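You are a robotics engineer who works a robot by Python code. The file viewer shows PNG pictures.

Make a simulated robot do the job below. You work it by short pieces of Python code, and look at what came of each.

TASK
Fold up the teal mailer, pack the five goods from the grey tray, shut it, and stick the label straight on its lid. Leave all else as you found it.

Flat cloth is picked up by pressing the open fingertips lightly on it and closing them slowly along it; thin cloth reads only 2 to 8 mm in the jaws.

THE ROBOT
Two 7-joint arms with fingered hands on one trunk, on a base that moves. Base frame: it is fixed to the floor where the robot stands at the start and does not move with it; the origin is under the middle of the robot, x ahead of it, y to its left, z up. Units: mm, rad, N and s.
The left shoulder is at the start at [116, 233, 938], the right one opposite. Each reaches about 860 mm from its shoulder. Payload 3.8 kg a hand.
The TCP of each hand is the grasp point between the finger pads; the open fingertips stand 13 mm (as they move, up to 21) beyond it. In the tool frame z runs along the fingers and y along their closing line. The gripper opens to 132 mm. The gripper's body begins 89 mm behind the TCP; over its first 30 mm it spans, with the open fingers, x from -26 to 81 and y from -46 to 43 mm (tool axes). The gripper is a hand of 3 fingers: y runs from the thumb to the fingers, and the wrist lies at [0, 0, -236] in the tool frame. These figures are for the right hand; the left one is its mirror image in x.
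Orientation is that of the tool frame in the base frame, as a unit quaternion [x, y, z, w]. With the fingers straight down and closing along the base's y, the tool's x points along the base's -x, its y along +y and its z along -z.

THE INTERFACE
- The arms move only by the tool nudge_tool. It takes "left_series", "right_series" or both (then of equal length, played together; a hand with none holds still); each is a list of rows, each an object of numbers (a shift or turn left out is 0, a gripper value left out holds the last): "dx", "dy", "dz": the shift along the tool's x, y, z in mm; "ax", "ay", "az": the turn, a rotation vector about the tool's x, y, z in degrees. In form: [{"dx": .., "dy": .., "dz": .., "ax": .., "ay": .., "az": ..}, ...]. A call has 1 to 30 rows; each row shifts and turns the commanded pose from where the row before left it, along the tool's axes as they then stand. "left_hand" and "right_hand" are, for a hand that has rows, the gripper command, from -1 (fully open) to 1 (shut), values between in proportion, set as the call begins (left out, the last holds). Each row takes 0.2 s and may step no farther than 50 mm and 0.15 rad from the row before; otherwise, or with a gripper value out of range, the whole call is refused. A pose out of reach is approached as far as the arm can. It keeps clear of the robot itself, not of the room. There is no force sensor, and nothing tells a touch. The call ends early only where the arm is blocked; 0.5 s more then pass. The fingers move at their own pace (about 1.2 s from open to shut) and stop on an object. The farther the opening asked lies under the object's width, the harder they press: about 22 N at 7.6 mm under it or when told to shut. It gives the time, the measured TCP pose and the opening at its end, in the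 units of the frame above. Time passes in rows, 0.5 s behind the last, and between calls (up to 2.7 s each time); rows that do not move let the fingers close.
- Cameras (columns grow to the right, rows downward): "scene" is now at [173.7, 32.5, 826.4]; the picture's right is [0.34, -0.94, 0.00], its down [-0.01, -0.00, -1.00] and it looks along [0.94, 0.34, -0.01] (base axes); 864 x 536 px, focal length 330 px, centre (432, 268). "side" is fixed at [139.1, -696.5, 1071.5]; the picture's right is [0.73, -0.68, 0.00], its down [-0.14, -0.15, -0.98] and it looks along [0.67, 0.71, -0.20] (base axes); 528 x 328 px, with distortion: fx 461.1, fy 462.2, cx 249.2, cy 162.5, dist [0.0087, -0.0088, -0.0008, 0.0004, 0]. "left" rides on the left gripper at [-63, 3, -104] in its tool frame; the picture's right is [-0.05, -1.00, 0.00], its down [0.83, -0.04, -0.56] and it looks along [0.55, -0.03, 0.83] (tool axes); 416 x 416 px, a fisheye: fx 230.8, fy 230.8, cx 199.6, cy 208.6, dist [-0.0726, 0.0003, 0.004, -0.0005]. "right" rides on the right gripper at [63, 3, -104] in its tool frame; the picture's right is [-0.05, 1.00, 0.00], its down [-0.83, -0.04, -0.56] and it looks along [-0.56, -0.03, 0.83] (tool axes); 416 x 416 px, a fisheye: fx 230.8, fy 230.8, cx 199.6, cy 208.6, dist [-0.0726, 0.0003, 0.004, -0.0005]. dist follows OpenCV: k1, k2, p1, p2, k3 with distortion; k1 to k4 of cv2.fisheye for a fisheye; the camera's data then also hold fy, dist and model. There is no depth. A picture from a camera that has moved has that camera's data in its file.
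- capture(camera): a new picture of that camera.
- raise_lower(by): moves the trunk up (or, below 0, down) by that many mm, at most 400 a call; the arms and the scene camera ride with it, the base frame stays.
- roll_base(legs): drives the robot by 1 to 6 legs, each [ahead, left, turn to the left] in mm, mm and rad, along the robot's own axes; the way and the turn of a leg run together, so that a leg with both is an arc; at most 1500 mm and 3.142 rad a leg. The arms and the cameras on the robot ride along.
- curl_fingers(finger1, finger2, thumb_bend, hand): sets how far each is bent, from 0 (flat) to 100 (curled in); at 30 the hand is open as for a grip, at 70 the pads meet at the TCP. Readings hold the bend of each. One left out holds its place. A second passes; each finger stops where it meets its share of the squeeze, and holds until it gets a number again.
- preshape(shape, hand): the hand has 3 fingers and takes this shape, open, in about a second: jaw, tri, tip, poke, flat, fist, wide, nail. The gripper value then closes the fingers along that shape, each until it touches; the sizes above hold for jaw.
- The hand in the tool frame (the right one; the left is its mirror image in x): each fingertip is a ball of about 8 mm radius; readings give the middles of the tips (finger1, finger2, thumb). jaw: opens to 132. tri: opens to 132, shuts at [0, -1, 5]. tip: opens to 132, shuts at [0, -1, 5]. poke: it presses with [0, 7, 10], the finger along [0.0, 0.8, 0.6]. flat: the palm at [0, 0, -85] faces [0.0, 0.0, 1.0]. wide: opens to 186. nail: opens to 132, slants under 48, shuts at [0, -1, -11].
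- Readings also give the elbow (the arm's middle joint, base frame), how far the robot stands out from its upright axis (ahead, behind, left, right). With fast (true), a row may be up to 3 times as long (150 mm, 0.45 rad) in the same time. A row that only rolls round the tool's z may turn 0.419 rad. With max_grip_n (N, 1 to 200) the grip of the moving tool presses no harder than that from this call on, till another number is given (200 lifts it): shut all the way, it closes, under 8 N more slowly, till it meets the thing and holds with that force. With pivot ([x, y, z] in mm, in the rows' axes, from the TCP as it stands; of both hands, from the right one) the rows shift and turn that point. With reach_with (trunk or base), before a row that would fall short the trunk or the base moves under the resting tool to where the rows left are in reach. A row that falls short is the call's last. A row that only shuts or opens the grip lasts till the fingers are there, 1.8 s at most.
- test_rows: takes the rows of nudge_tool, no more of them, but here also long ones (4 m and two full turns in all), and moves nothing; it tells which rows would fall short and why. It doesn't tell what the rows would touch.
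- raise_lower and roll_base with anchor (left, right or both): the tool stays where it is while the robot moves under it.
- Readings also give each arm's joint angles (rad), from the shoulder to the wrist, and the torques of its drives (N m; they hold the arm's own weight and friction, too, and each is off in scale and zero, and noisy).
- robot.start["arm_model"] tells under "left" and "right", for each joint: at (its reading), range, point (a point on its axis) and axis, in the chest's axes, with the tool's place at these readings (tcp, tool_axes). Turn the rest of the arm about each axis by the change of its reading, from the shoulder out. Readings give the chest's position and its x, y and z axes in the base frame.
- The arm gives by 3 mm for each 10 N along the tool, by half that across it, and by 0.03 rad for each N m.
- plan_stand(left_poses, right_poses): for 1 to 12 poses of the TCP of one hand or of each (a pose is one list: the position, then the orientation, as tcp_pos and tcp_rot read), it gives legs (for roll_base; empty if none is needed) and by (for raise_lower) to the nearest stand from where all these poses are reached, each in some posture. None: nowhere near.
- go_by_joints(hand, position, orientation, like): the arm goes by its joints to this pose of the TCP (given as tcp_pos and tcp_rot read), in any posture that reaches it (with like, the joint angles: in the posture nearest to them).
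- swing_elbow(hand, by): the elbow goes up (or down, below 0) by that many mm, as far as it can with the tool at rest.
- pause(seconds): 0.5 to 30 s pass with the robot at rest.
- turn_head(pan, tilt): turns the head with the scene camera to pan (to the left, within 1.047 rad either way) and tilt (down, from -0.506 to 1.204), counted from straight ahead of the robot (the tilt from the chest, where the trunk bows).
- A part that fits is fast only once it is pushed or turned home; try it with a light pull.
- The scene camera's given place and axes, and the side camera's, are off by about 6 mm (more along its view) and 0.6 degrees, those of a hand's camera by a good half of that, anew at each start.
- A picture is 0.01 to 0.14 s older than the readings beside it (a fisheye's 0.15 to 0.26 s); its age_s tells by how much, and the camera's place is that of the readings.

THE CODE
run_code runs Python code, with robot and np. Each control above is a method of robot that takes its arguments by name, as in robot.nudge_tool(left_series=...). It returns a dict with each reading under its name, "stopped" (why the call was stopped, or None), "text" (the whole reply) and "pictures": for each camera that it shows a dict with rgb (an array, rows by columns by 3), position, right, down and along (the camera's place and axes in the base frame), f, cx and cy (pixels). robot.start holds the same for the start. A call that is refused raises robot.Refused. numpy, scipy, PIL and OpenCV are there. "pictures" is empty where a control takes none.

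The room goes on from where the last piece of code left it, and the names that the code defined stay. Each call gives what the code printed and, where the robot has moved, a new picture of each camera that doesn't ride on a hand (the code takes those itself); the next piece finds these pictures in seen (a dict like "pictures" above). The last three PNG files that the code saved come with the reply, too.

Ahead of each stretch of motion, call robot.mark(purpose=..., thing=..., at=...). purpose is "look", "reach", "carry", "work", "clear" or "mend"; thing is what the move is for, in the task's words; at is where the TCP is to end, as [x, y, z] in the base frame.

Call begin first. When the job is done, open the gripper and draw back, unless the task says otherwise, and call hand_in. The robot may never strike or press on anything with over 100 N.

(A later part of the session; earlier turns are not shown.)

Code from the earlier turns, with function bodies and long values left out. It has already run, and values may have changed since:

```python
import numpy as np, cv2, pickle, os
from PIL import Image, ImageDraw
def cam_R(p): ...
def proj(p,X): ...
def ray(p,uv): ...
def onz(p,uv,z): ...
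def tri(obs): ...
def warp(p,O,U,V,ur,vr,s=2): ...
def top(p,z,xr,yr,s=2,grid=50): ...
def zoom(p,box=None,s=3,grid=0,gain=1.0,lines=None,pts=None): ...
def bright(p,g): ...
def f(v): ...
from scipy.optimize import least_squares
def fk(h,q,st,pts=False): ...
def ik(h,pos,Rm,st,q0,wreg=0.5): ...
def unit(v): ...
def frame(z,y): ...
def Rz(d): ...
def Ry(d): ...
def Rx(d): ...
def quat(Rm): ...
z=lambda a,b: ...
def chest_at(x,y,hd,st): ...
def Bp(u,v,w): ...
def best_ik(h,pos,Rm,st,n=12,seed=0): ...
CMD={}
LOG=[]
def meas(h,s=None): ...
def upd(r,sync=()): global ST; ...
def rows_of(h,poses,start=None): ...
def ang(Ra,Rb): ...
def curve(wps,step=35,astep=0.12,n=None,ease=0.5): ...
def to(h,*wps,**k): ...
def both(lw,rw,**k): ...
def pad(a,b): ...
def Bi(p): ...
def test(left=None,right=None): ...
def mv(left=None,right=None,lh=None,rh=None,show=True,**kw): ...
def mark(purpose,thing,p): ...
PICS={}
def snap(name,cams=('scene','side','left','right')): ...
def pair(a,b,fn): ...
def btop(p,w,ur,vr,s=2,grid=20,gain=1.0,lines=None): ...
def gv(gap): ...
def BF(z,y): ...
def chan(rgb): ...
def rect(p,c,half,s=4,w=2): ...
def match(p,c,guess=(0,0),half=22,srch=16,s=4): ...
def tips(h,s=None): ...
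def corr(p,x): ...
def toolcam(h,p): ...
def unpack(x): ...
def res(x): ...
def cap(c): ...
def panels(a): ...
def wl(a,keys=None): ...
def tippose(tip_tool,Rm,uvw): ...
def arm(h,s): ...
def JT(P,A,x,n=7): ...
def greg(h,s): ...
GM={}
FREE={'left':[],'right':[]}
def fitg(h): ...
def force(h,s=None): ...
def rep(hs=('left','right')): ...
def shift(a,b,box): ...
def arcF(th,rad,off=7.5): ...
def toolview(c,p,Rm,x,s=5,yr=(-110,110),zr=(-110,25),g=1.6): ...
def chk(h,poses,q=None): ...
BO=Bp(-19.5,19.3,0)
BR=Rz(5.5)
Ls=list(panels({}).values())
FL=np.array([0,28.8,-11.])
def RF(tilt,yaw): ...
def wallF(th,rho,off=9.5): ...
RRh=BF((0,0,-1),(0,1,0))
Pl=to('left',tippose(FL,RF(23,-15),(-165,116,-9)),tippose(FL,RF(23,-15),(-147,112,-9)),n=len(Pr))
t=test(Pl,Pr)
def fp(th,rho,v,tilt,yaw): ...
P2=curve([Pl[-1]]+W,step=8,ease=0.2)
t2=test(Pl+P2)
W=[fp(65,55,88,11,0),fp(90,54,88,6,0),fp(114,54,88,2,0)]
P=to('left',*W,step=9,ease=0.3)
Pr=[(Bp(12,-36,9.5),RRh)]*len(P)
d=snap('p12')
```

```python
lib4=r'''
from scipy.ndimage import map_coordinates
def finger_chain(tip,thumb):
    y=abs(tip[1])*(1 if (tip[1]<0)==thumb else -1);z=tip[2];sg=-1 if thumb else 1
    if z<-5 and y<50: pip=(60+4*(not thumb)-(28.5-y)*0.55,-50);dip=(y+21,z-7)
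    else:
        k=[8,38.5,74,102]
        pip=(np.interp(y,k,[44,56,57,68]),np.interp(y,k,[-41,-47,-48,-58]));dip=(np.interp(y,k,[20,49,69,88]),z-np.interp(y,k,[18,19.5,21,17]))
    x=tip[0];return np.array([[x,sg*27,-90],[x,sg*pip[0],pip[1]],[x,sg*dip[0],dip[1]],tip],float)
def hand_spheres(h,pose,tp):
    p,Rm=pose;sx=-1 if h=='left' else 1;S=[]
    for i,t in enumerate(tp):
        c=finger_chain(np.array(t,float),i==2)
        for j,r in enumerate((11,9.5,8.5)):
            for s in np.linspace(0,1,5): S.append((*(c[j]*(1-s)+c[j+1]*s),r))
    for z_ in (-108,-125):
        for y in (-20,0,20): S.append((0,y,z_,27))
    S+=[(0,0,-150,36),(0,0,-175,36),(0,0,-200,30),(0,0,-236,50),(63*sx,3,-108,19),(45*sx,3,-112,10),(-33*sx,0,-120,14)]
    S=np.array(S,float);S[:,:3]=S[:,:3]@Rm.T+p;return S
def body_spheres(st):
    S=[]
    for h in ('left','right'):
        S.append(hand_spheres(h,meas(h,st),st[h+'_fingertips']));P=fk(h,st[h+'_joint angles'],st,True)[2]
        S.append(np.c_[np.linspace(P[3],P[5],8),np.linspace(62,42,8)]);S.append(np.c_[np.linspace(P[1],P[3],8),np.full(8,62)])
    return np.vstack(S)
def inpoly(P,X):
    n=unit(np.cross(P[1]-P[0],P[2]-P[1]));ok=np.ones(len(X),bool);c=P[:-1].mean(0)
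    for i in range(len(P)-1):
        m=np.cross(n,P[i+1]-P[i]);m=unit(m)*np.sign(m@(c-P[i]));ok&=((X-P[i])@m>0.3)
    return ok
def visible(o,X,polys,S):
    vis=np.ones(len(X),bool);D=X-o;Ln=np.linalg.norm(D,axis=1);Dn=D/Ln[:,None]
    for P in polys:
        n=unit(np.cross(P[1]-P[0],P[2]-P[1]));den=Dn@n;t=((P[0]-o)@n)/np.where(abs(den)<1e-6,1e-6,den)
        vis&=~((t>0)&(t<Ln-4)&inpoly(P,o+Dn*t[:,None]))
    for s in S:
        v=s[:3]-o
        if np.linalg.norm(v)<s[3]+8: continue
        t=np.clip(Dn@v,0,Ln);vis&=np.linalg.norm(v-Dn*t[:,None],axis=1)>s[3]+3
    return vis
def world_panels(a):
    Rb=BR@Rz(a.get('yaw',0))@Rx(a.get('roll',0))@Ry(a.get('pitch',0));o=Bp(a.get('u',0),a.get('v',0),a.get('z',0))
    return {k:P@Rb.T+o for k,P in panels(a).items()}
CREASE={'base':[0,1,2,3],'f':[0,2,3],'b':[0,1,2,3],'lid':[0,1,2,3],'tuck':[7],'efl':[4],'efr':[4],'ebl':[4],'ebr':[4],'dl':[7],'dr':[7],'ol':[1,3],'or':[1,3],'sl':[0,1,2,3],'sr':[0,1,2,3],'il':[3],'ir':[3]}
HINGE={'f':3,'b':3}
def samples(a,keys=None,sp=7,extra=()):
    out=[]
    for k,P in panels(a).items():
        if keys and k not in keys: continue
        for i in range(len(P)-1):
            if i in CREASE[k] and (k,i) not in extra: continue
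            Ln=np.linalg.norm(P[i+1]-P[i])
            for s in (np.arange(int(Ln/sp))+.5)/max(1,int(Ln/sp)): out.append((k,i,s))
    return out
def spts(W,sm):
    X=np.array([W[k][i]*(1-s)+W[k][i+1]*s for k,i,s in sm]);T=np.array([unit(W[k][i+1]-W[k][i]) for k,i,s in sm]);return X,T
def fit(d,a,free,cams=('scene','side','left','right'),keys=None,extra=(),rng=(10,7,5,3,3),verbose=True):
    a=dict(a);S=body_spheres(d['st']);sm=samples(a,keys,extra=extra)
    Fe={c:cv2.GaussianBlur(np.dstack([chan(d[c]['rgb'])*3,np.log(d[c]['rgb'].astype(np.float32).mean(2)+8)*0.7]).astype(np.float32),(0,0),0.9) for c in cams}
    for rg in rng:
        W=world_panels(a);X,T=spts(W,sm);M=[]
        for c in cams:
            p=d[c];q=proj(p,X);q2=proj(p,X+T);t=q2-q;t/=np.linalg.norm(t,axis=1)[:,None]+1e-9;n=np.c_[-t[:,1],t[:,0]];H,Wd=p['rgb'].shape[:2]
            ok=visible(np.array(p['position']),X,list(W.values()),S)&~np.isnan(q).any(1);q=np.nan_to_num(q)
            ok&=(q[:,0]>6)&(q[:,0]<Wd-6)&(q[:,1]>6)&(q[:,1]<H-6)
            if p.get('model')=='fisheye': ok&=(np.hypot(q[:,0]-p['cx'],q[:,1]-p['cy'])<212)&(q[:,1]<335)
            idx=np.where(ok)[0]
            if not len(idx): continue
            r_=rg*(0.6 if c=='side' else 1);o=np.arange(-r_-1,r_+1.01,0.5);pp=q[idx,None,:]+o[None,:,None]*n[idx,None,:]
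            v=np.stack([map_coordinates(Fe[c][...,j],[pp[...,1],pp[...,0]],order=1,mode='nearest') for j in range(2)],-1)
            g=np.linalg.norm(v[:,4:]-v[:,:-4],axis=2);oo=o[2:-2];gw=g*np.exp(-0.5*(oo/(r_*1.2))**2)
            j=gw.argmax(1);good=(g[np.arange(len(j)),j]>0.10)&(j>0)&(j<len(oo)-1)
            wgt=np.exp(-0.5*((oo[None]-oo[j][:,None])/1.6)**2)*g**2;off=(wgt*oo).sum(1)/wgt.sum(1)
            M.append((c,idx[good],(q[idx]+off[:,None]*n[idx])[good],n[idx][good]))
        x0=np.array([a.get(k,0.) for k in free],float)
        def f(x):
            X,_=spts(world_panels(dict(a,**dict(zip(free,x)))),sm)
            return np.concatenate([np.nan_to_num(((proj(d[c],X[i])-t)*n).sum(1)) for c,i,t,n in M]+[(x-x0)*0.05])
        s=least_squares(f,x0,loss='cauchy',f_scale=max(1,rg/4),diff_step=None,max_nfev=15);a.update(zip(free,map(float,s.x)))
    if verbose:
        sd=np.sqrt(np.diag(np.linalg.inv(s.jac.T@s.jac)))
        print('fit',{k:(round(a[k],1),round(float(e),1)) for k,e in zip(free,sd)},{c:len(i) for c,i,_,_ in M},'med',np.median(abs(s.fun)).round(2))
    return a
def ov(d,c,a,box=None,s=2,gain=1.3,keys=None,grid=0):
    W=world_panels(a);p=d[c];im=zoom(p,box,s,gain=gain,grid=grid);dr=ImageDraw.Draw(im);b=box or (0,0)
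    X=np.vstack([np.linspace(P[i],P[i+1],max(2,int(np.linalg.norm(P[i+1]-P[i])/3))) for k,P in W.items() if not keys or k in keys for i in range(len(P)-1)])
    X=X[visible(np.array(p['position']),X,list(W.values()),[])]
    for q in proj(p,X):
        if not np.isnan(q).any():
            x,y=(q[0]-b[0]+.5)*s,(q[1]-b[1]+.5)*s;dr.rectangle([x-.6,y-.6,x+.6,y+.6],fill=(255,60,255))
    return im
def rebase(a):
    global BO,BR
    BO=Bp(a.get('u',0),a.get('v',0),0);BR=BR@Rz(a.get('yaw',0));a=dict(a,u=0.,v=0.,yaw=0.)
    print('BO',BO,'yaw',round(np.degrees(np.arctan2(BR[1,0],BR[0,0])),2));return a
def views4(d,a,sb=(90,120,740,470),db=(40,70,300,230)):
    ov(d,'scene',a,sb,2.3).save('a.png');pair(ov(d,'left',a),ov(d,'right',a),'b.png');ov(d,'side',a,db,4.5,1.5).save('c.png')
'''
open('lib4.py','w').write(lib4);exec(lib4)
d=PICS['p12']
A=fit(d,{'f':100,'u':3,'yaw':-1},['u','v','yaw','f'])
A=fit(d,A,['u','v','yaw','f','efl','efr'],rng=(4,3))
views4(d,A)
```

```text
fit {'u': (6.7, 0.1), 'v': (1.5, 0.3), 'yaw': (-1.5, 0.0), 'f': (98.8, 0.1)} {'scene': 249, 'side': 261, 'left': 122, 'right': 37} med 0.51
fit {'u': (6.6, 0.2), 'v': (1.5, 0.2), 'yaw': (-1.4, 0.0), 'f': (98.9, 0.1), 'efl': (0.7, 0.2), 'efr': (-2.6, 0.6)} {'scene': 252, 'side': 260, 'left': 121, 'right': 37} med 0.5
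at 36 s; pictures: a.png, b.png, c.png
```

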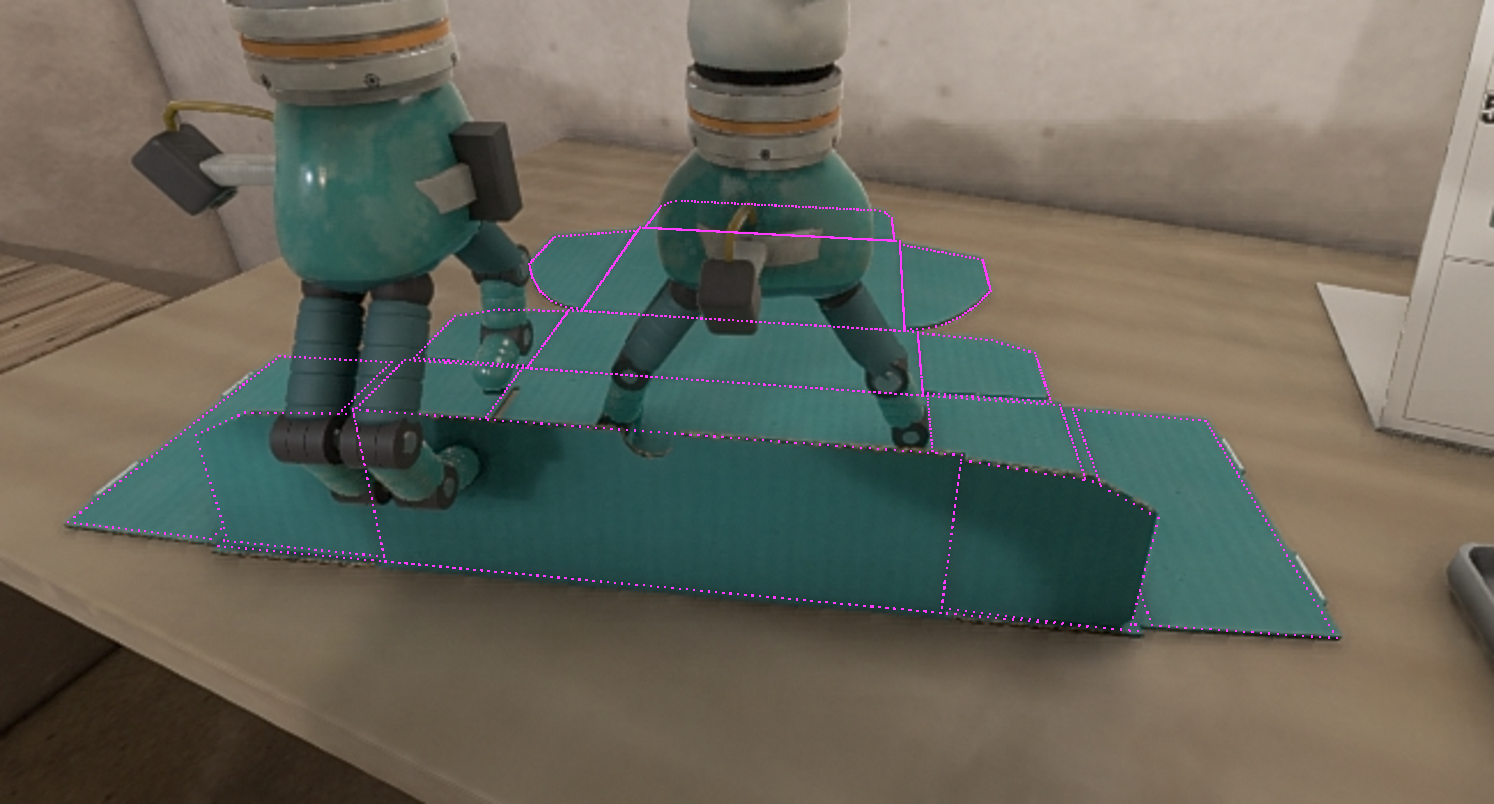

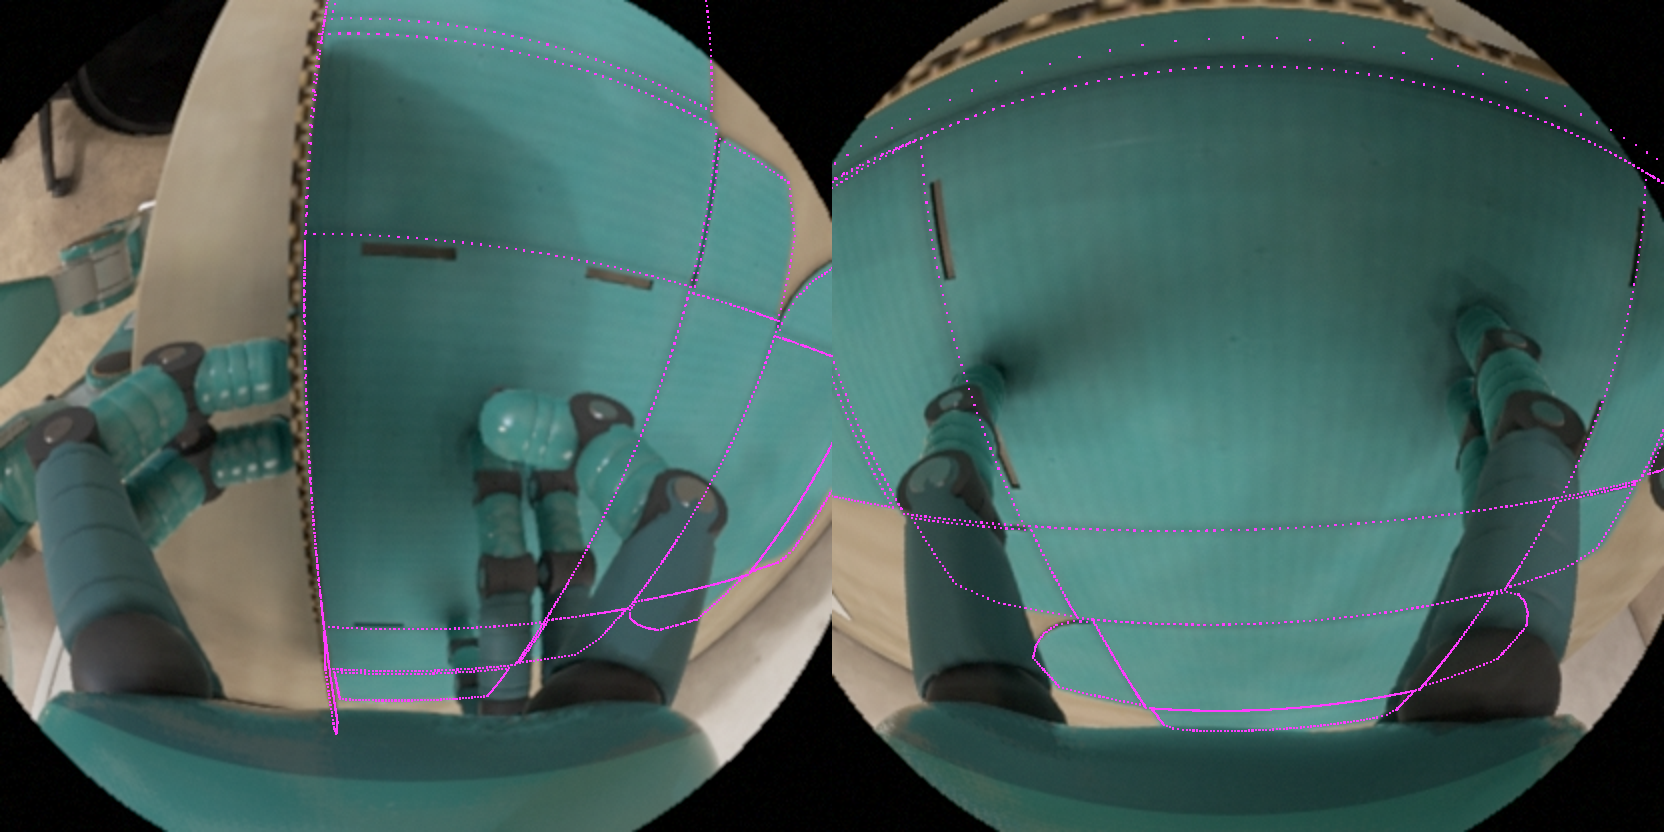

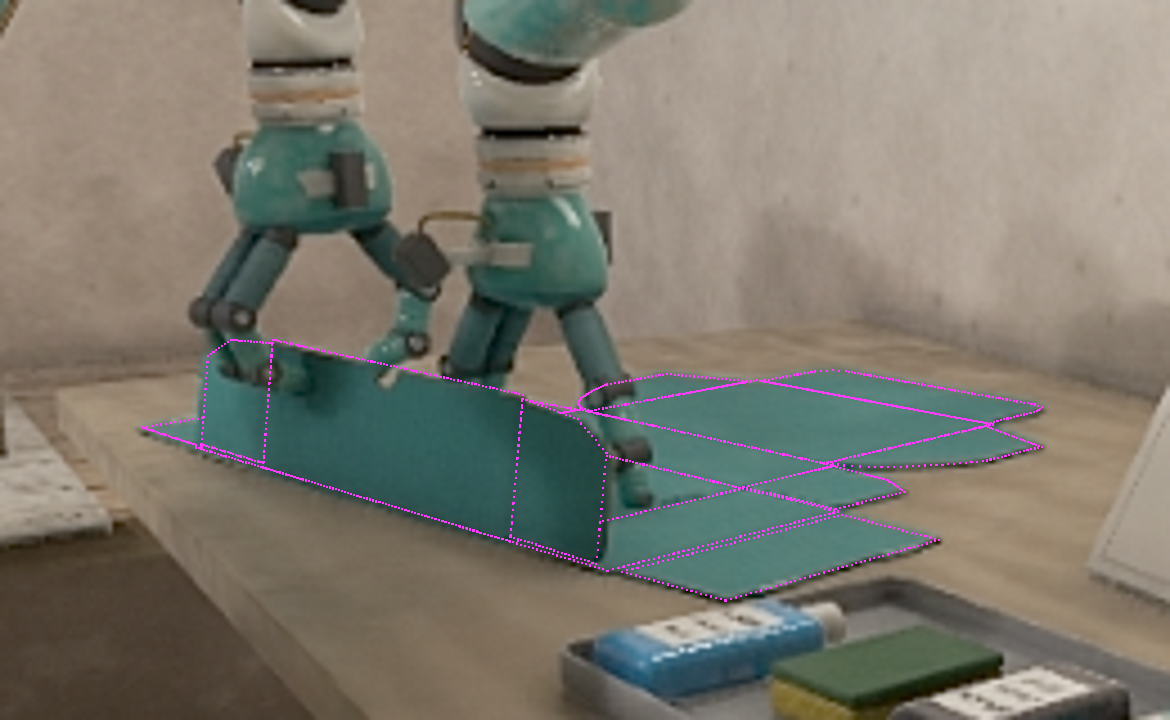

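```python
A=rebase(A)
P=[CMD['left']]+to('left',fp(121,55,88,0,0),step=7,ease=0.3)
Pr=[(CMD['right'][0]-[0,0,3],CMD['right'][1])]*len(P)
mark('work','teal mailer front wall',P[-1][0]);mv(P,Pr)
d=snap('p13');A=fit(d,dict(A,f=116),['u','v','yaw','f'])
A=rebase(A)
P=to('left',(Bp(-80,88,43),RF(0,0)),step=12)
mv(P)
d=snap('p14');A=fit(d,dict(A,f=88),['u','v','yaw','f'],rng=(20,14,8,5,3));views4(d,A)
```

```text
BO [730.24 293.66 800.2 ] yaw 4.1
t 37.3 stopped: None chest [239.3, 174.7, 1177.9]
left box [-31.   86.2  45.5] err [-3.5 -1.8  3.3] fkerr [-4.6 -1.9  3.1] rot [-0.5  0.2 -0.1] F [-4.6 -0.9  1.4] gap 43.7 nail [59.0, 60.0, 42.0]
   tips [[-61.7, 98.1, 55.7], [-62.5, 74.4, 55.9], [0.8, 87.2, 58.1]] tool [[-11.8, 30.7, -10.2], [11.9, 31.5, -10.2], [-1.0, -31.8, -12.7]] q [1.611, 0.93, -1.681, 1.73, -1.55, 1.138, 1.096]
right box [  8.4 -35.6  14. ] err [2.2 1.8 7.5] fkerr [0.9 1.9 7.1] rot [ 0.2 -0.5 -0.3] F [ 2.  -0.6 16.7] gap 131.7 nail [30.0, 30.0, 30.0]
   tips [[-5.2, 38.8, 9.6], [19.7, 38.5, 9.0], [9.9, -110.1, 10.0]] tool [[12.3, 74.6, 4.6], [-12.6, 73.8, 5.4], [-0.1, -74.6, 3.7]] q [1.487, 0.298, -1.367, 1.133, 1.391, -1.377, -0.429]
fit {'u': (-1.9, 0.2), 'v': (-0.3, 0.2), 'yaw': (0.1, 0.0), 'f': (115.5, 0.2)} {'scene': 256, 'side': 255, 'left': 94, 'right': 38} med 0.5
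BO [728.41 293.23 800.2 ] yaw 4.2
t 38.9 stopped: None chest [239.7, 174.8, 1177.8]
left box [-80.6  87.3  44.5] err [-0.6 -0.7  1.5] fkerr [-2.   0.9  1.8] rot [-0.3 -0.2 -0.1] F [ 0.3 -0.4 -1. ] gap 43.4 nail [60.0, 60.0, 42.0]
   tips [[-110.8, 99.7, 55.8], [-110.3, 75.1, 54.9], [-48.9, 88.3, 57.3]] tool [[-12.3, 30.1, -11.4], [12.3, 29.6, -10.4], [-1.0, -31.8, -12.7]] q [1.625, 1.005, -1.724, 1.955, -1.639, 1.108, 1.269]
right box [ 10.2 -35.2  14.1] err [2.2 1.9 7.6] fkerr [0.4 2.5 6.8] rot [ 0.3 -0.5 -0.3] F [ 1.4 -0.2 15.9] gap 131.6 nail [30.0, 30.0, 30.0]
   tips [[-3.3, 39.2, 9.8], [20.4, 39.1, 8.8], [11.6, -109.7, 10.0]] tool [[12.3, 74.6, 4.6], [-11.4, 74.1, 5.8], [-0.1, -74.6, 3.7]] q [1.487, 0.3, -1.367, 1.138, 1.391, -1.375, -0.428]
fit {'u': (1.0, 0.2), 'v': (-1.0, 0.3), 'yaw': (0.1, 0.1), 'f': (87.3, 0.2)} {'scene': 194, 'side': 217, 'left': 60, 'right': 34} med 0.45
at 39 s; pictures: scene, side, a.png, b.png, c.png
```

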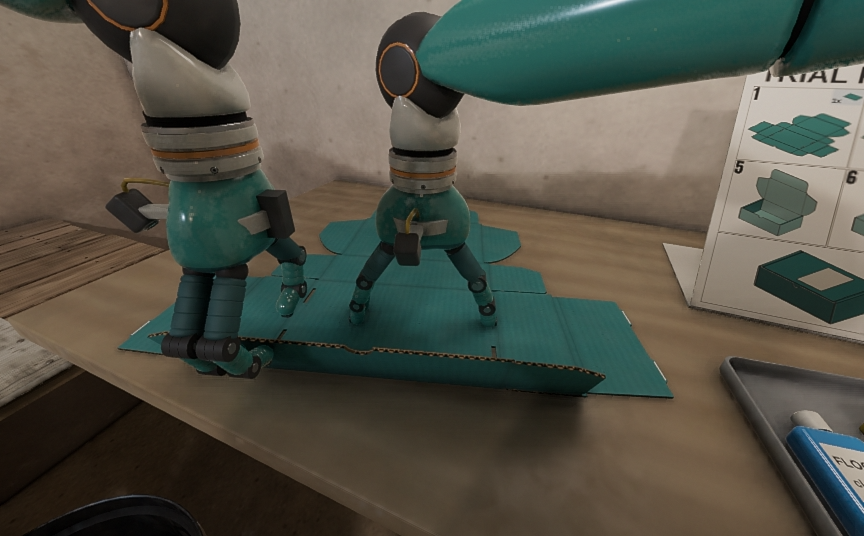

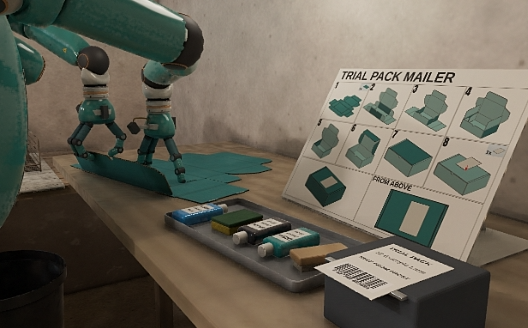

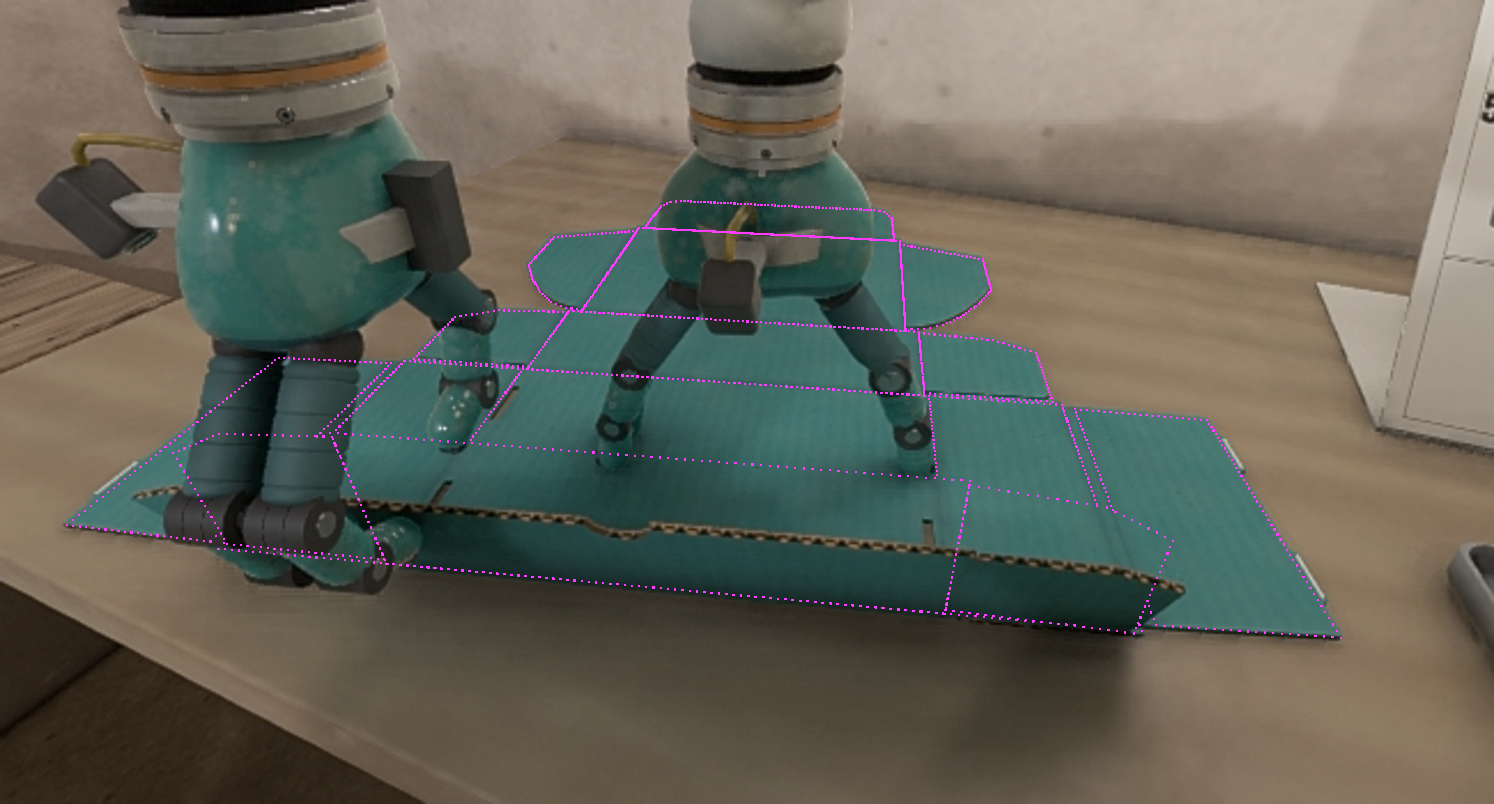

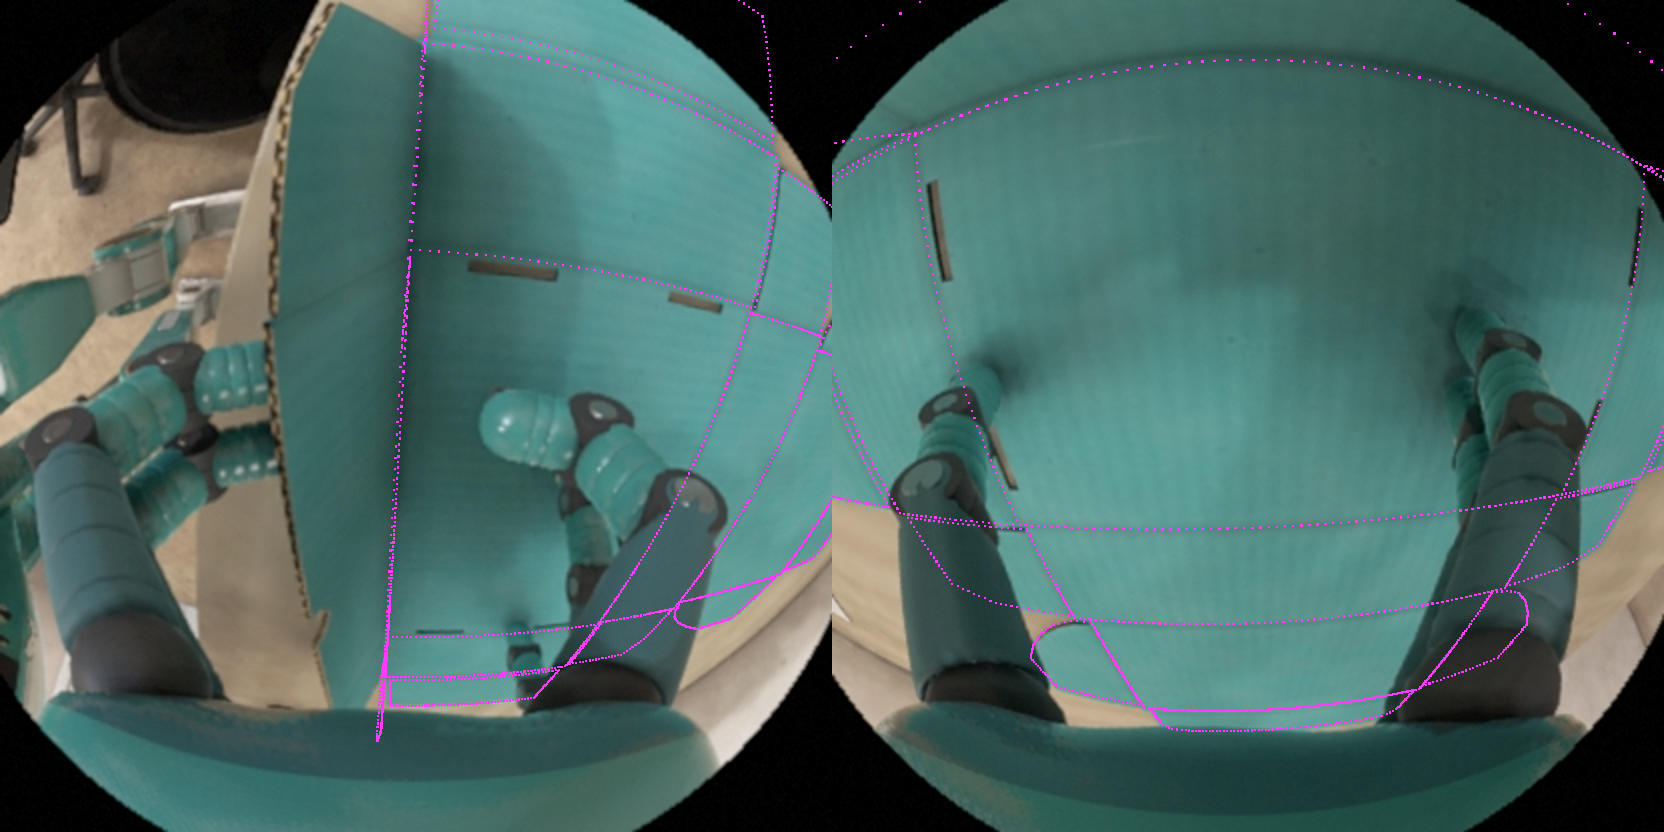

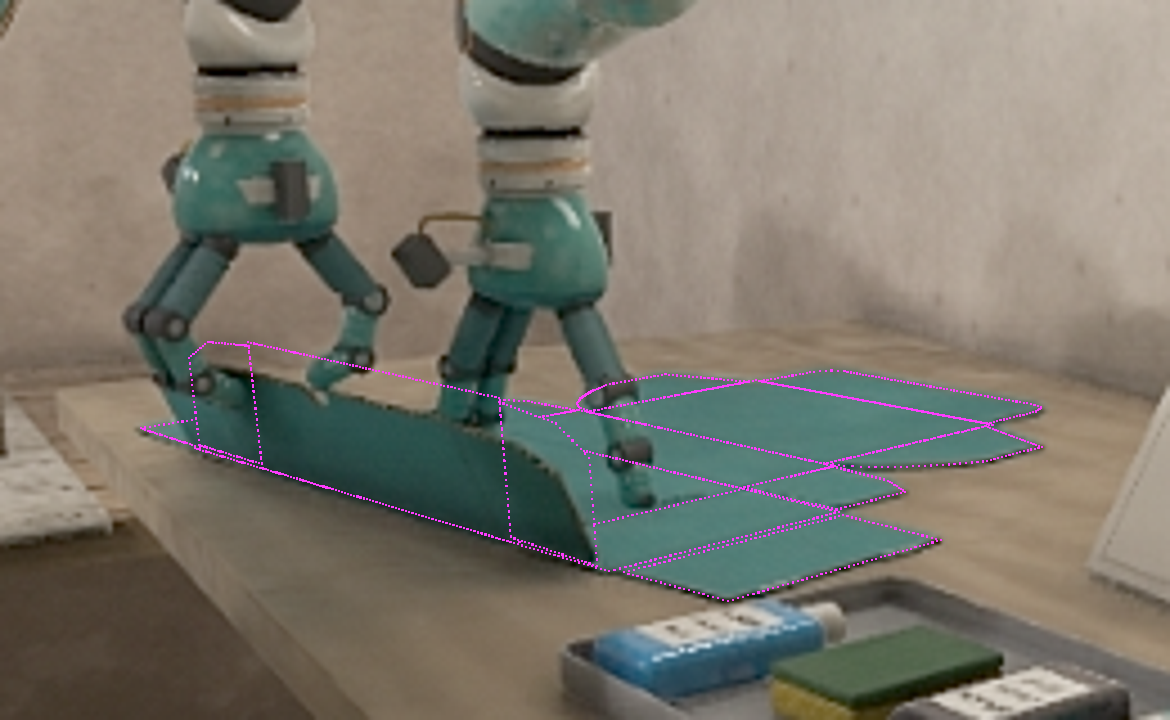

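```python
A=fit(d,dict(A,f=66),['u','v','yaw','f'],rng=(8,5,3))
def wrist_force(h,s=None):
    s=s or ST;P,Ax,tcp=arm(h,s);dt=np.array(s[h+'_joint torques'])-np.c_[greg(h,s),np.eye(7)]@GM[h];return dt.round(2)
for s in LOG[-8:]: print(s['t'],wrist_force('left',s),force('left',s))
a11=fit(PICS['p11'],{'f':36,'u':-3,'v':-1,'yaw':1},['u','v','yaw','f'])
pair(zoom(d['left'],(60,140,200,270),6,gain=1.4),zoom(d['side'],(70,130,130,180),14,gain=1.6),'a.png')
```

```text
fit {'u': (1.6, 0.2), 'v': (-0.5, 0.3), 'yaw': (0.1, 0.0), 'f': (66.2, 0.2)} {'scene': 228, 'side': 253, 'left': 85, 'right': 34} med 0.44
26.7 [-0.47 -0.55  0.15 -0.21  0.11 -0.03 -0.02] [0.1 0.2 1.2]
27.6 [0.41 0.32 0.   0.16 0.02 0.09 0.02] [ 0.3 -0.4 -1.4]
29.9 [ 0.31  0.37  0.27 -0.01 -0.06 -0.03 -0.05] [-0.2  0.2 -0.4]
31.8 [ 0.39 -0.26  0.29  0.38  0.02  0.15  0.  ] [ 0.9 -0.8 -2.4]
33.9 [ 2.23 -0.61  2.42 -0.56 -0.72 -0.52  0.01] [-2.6  2.6 -2.9]
36.0 [ 1.15 -0.78  0.94 -1.38 -0.54 -0.56  0.01] [-3.5  1.3  0.6]
37.3 [ 0.52  0.47  0.43 -1.94 -0.97 -0.27 -0.05] [-4.6 -0.9  1.4]
38.9 [ 0.11  0.39  0.22 -0.11  0.06  0.09 -0.03] [ 0.3 -0.4 -1. ]
fit {'u': (2.6, 0.2), 'v': (0.1, 0.2), 'yaw': (0.7, 0.0), 'f': (36.5, 0.2)} {'scene': 188, 'side': 251, 'left': 71, 'right': 39} med 0.37
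at 39 s; pictures: a.png
```

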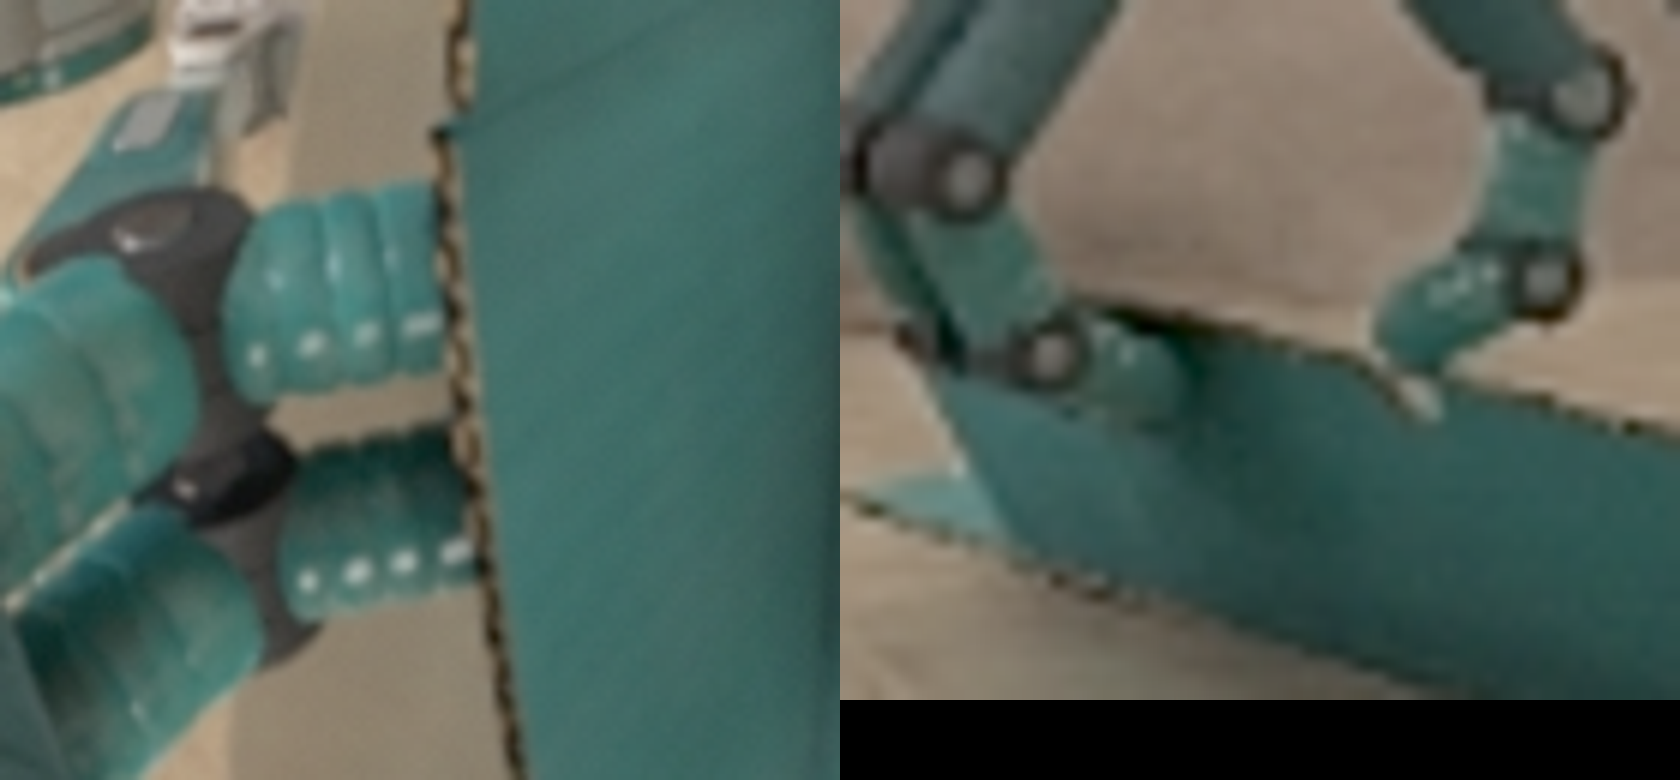

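```python
A=rebase(A)
def fp(th,rho,v,tilt,yaw,off=9.5):
    u,w=wallF(th,rho,off);return tippose(FL,RF(tilt,yaw),(u,v,w))
P=to('left',fp(90,57,88,0,0),fp(120,56,88,0,0,10.5),fp(151,56,88,0,0,11.5),step=12,ease=0.4)
pr=Bp(*(Bi(CMD['right'][0])+[7,0,0]))
Pr=to('right',(pr,CMD['right'][1]),n=3)
mark('work','teal mailer front wall',P[-1][0]);mv(P,Pr)
d=snap('p15');A=fit(d,dict(A,f=146),['u','v','yaw','f']);ov(d,'side',A,(40,70,300,230),4.5,1.5).save('d.png')
A=rebase(A)
P=to('left',fp(120,57,88,0,0,11),(Bp(-78,88,43),RF(0,0)),step=16)
mv(P)
d=snap('p16');A=fit(d,dict(A,f=88),['u','v','yaw','f'],rng=(20,14,8,5,3));ov(d,'scene',A,(90,120,740,470),2.3).save('a.png');pair(ov(d,'left',A),ov(d,'right',A),'b.png')
```

```text
BO [730.09 292.88 800.2 ] yaw 4.28
t 41.2 stopped: None chest [239.2, 174.2, 1178.5]
left box [-8.6 87.4 33.1] err [-4.3 -0.6  5.7] fkerr [-4.1  0.6  6.2] rot [-0.2  0.3 -0.3] F [-7.6  1.7  7.7] gap 44.6 nail [60.0, 60.0, 42.0]
   tips [[-39.4, 99.3, 43.8], [-40.0, 75.5, 44.3], [23.3, 88.3, 45.7]] tool [[-11.7, 30.9, -10.6], [12.1, 31.4, -11.0], [-1.0, -31.8, -12.7]] q [1.59, 0.88, -1.679, 1.606, -1.527, 1.136, 1.018]
right box [ 14.6 -35.2  14.5] err [1.3 1.5 8. ] fkerr [0.8 1.7 8.8] rot [ 0.2 -0.2 -0.2] F [ 1.  -0.2 14.1] gap 131.6 nail [30.0, 30.0, 30.0]
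   tips [[1.6, 38.5, 8.6], [25.4, 39.1, 10.0], [16.1, -108.3, 9.4]] tool [[11.8, 73.9, 6.1], [-12.0, 74.1, 4.8], [-0.2, -73.2, 4.8]] q [1.491, 0.286, -1.361, 1.093, 1.396, -1.377, -0.461]
fit {'u': (3.0, 0.2), 'v': (-0.5, 0.3), 'yaw': (-1.1, 0.0), 'f': (134.9, 0.3)} {'scene': 246, 'side': 251, 'left': 75, 'right': 35} med 0.56
BO [733.09 292.65 800.2 ] yaw 3.2
t 43.5 stopped: None chest [239.9, 174.9, 1176.6]
left box [-77.5  87.5  45.1] err [ 0.5 -0.5  2.1] fkerr [-1.3  0.5 -0. ] rot [-0.2  0.1 -0.1] F [ 0.3 -0.   0.1] gap 43.3 nail [60.0, 60.0, 42.0]
   tips [[-108.4, 99.3, 55.7], [-107.5, 75.2, 55.8], [-45.7, 88.5, 57.7]] tool [[-11.7, 30.9, -10.6], [12.4, 30.0, -10.6], [-1.0, -31.8, -12.7]] q [1.625, 0.993, -1.719, 1.915, -1.618, 1.112, 1.216]
right box [ 12.5 -34.4  14.5] err [1.4 1.6 8. ] fkerr [0.2 2.  7.2] rot [ 0.1 -0.2 -0.2] F [-0.6 -0.2 14.8] gap 132.3 nail [30.0, 30.0, 28.0]
   tips [[-2.1, 38.9, 9.1], [22.1, 40.5, 8.2], [15.6, -109.3, 9.5]] tool [[12.0, 73.8, 5.5], [-12.3, 74.5, 6.5], [-0.3, -75.0, 4.9]] q [1.494, 0.288, -1.361, 1.098, 1.396, -1.381, -0.457]
fit {'u': (1.2, 0.3), 'v': (0.4, 0.3), 'yaw': (0.0, 0.1), 'f': (86.8, 0.3)} {'scene': 198, 'side': 221, 'left': 40, 'right': 33} med 0.45
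at 44 s; pictures: scene, side, d.png, a.png, b.png
```

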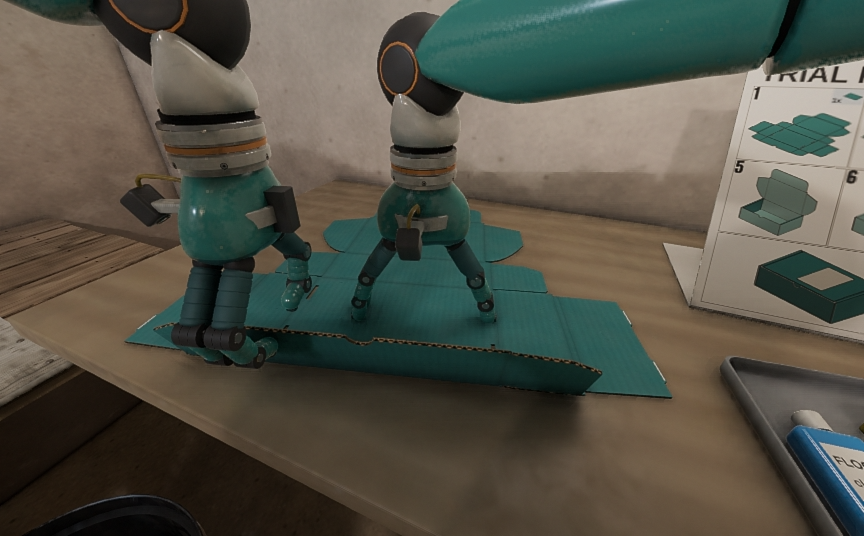

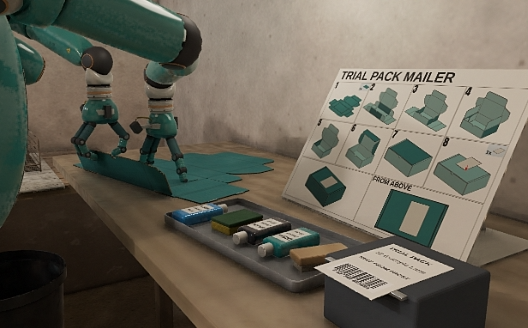

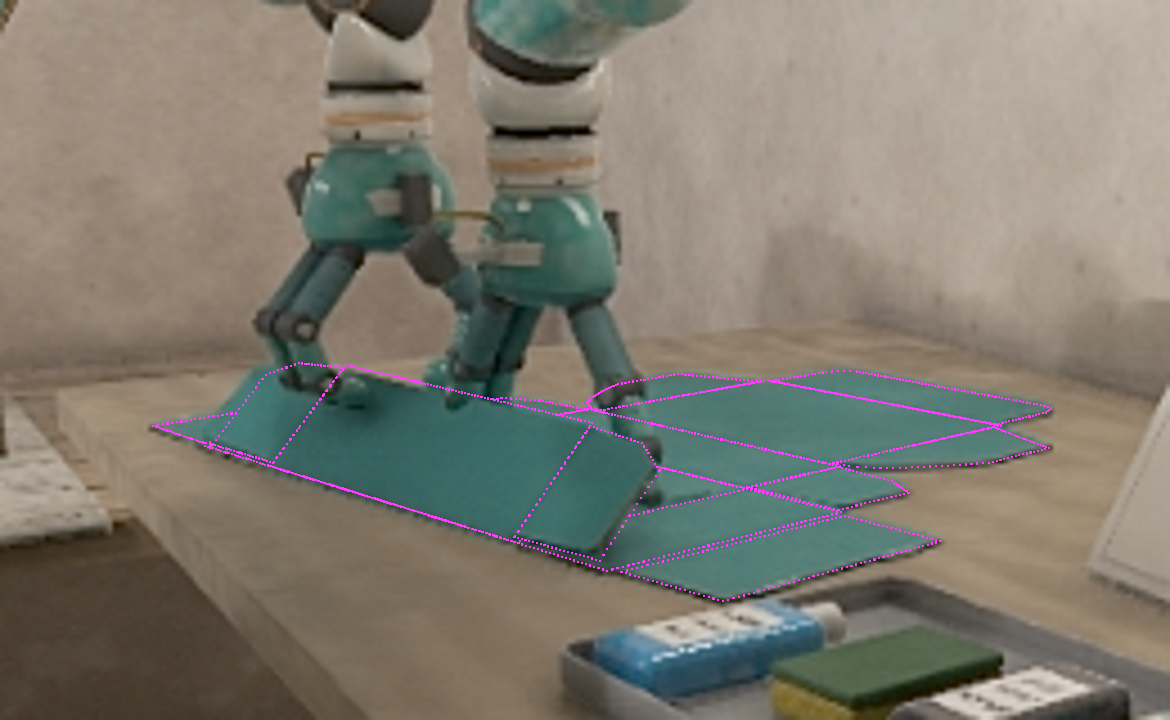

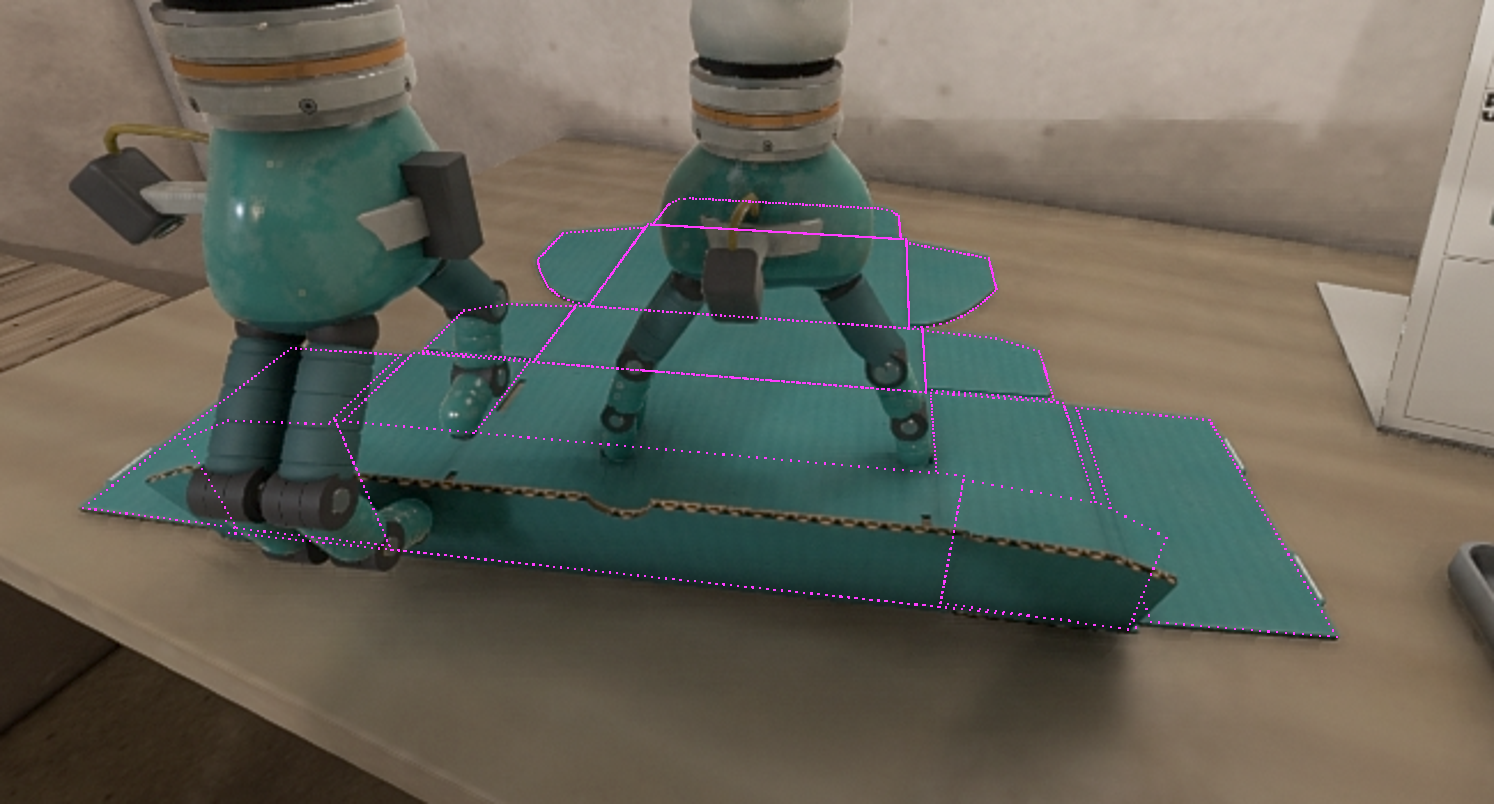

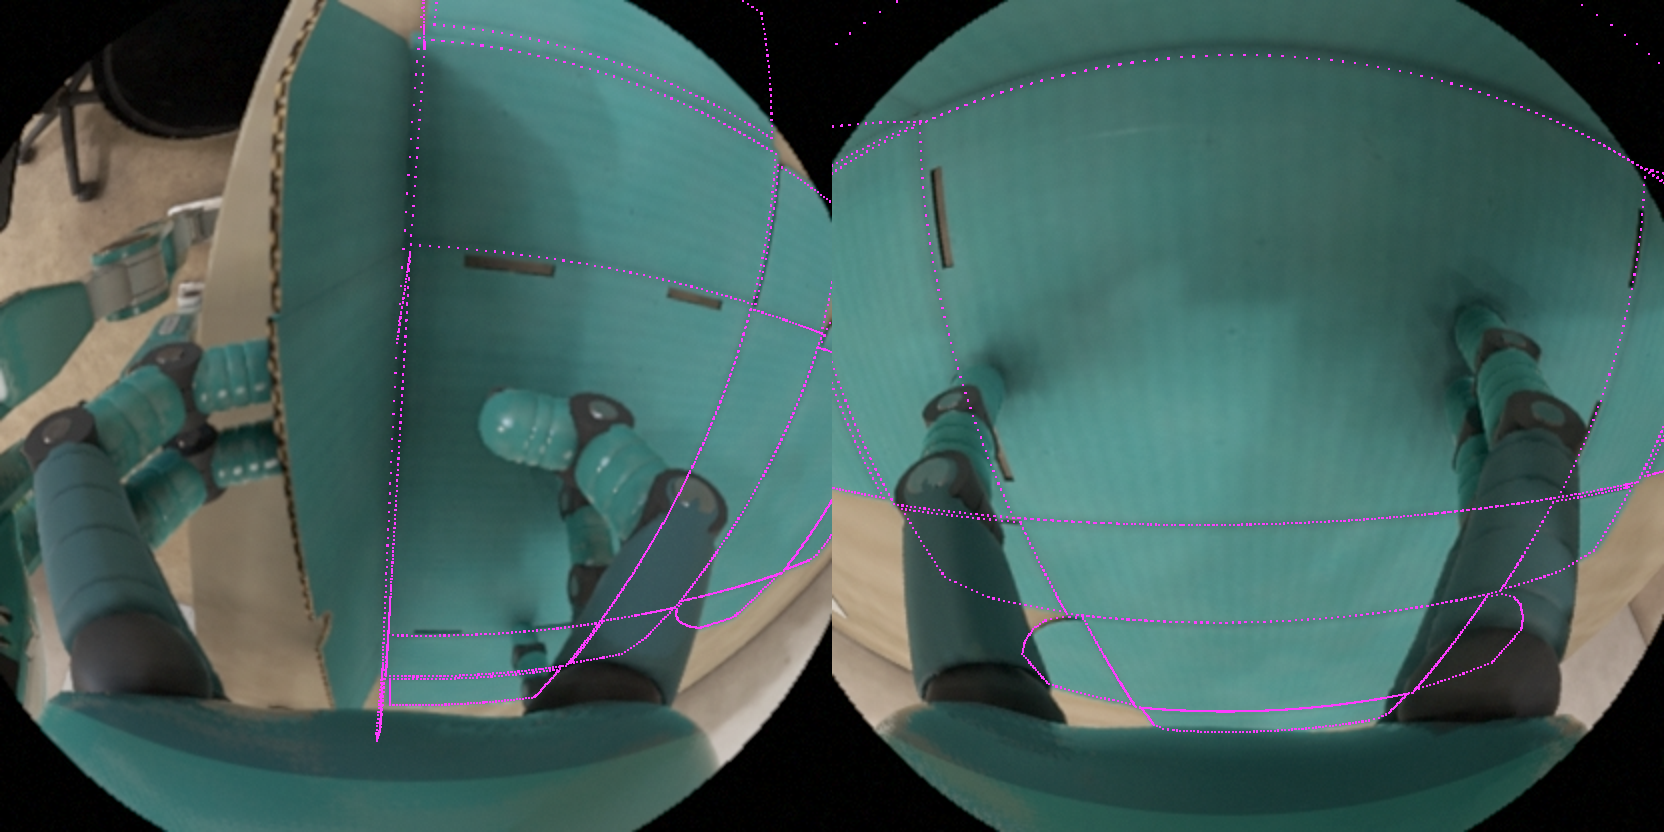

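```python
A=fit(d,dict(A,f=68),['u','v','yaw','f'],rng=(8,5,3))
for s in LOG[-3:]: print(s['t'],wrist_force('left',s),force('left',s))
pair(zoom(PICS['p14']['left'],(90,150,170,260),8,gain=1.4),zoom(d['left'],(90,150,170,260),8,gain=1.4),'a.png')
pair(zoom(PICS['p14']['scene'],(220,325,310,390),9,gain=1.8),zoom(d['scene'],(225,318,315,383),9,gain=1.8),'b.png')
```

```text
fit {'u': (1.6, 0.2), 'v': (0.5, 0.2), 'yaw': (0.0, 0.0), 'f': (67.0, 0.2)} {'scene': 237, 'side': 254, 'left': 66, 'right': 35} med 0.41
38.9 [ 0.11  0.39  0.22 -0.11  0.06  0.09 -0.03] [ 0.3 -0.3 -1. ]
41.2 [-0.89 -0.87 -0.09 -2.22 -1.21 -1.25  0.03] [-7.6  1.5  7.7]
43.5 [-0.4  -0.43  0.17 -0.19  0.09  0.05 -0.03] [ 0.3 -0.   0.1]
at 44 s; pictures: a.png, b.png
```

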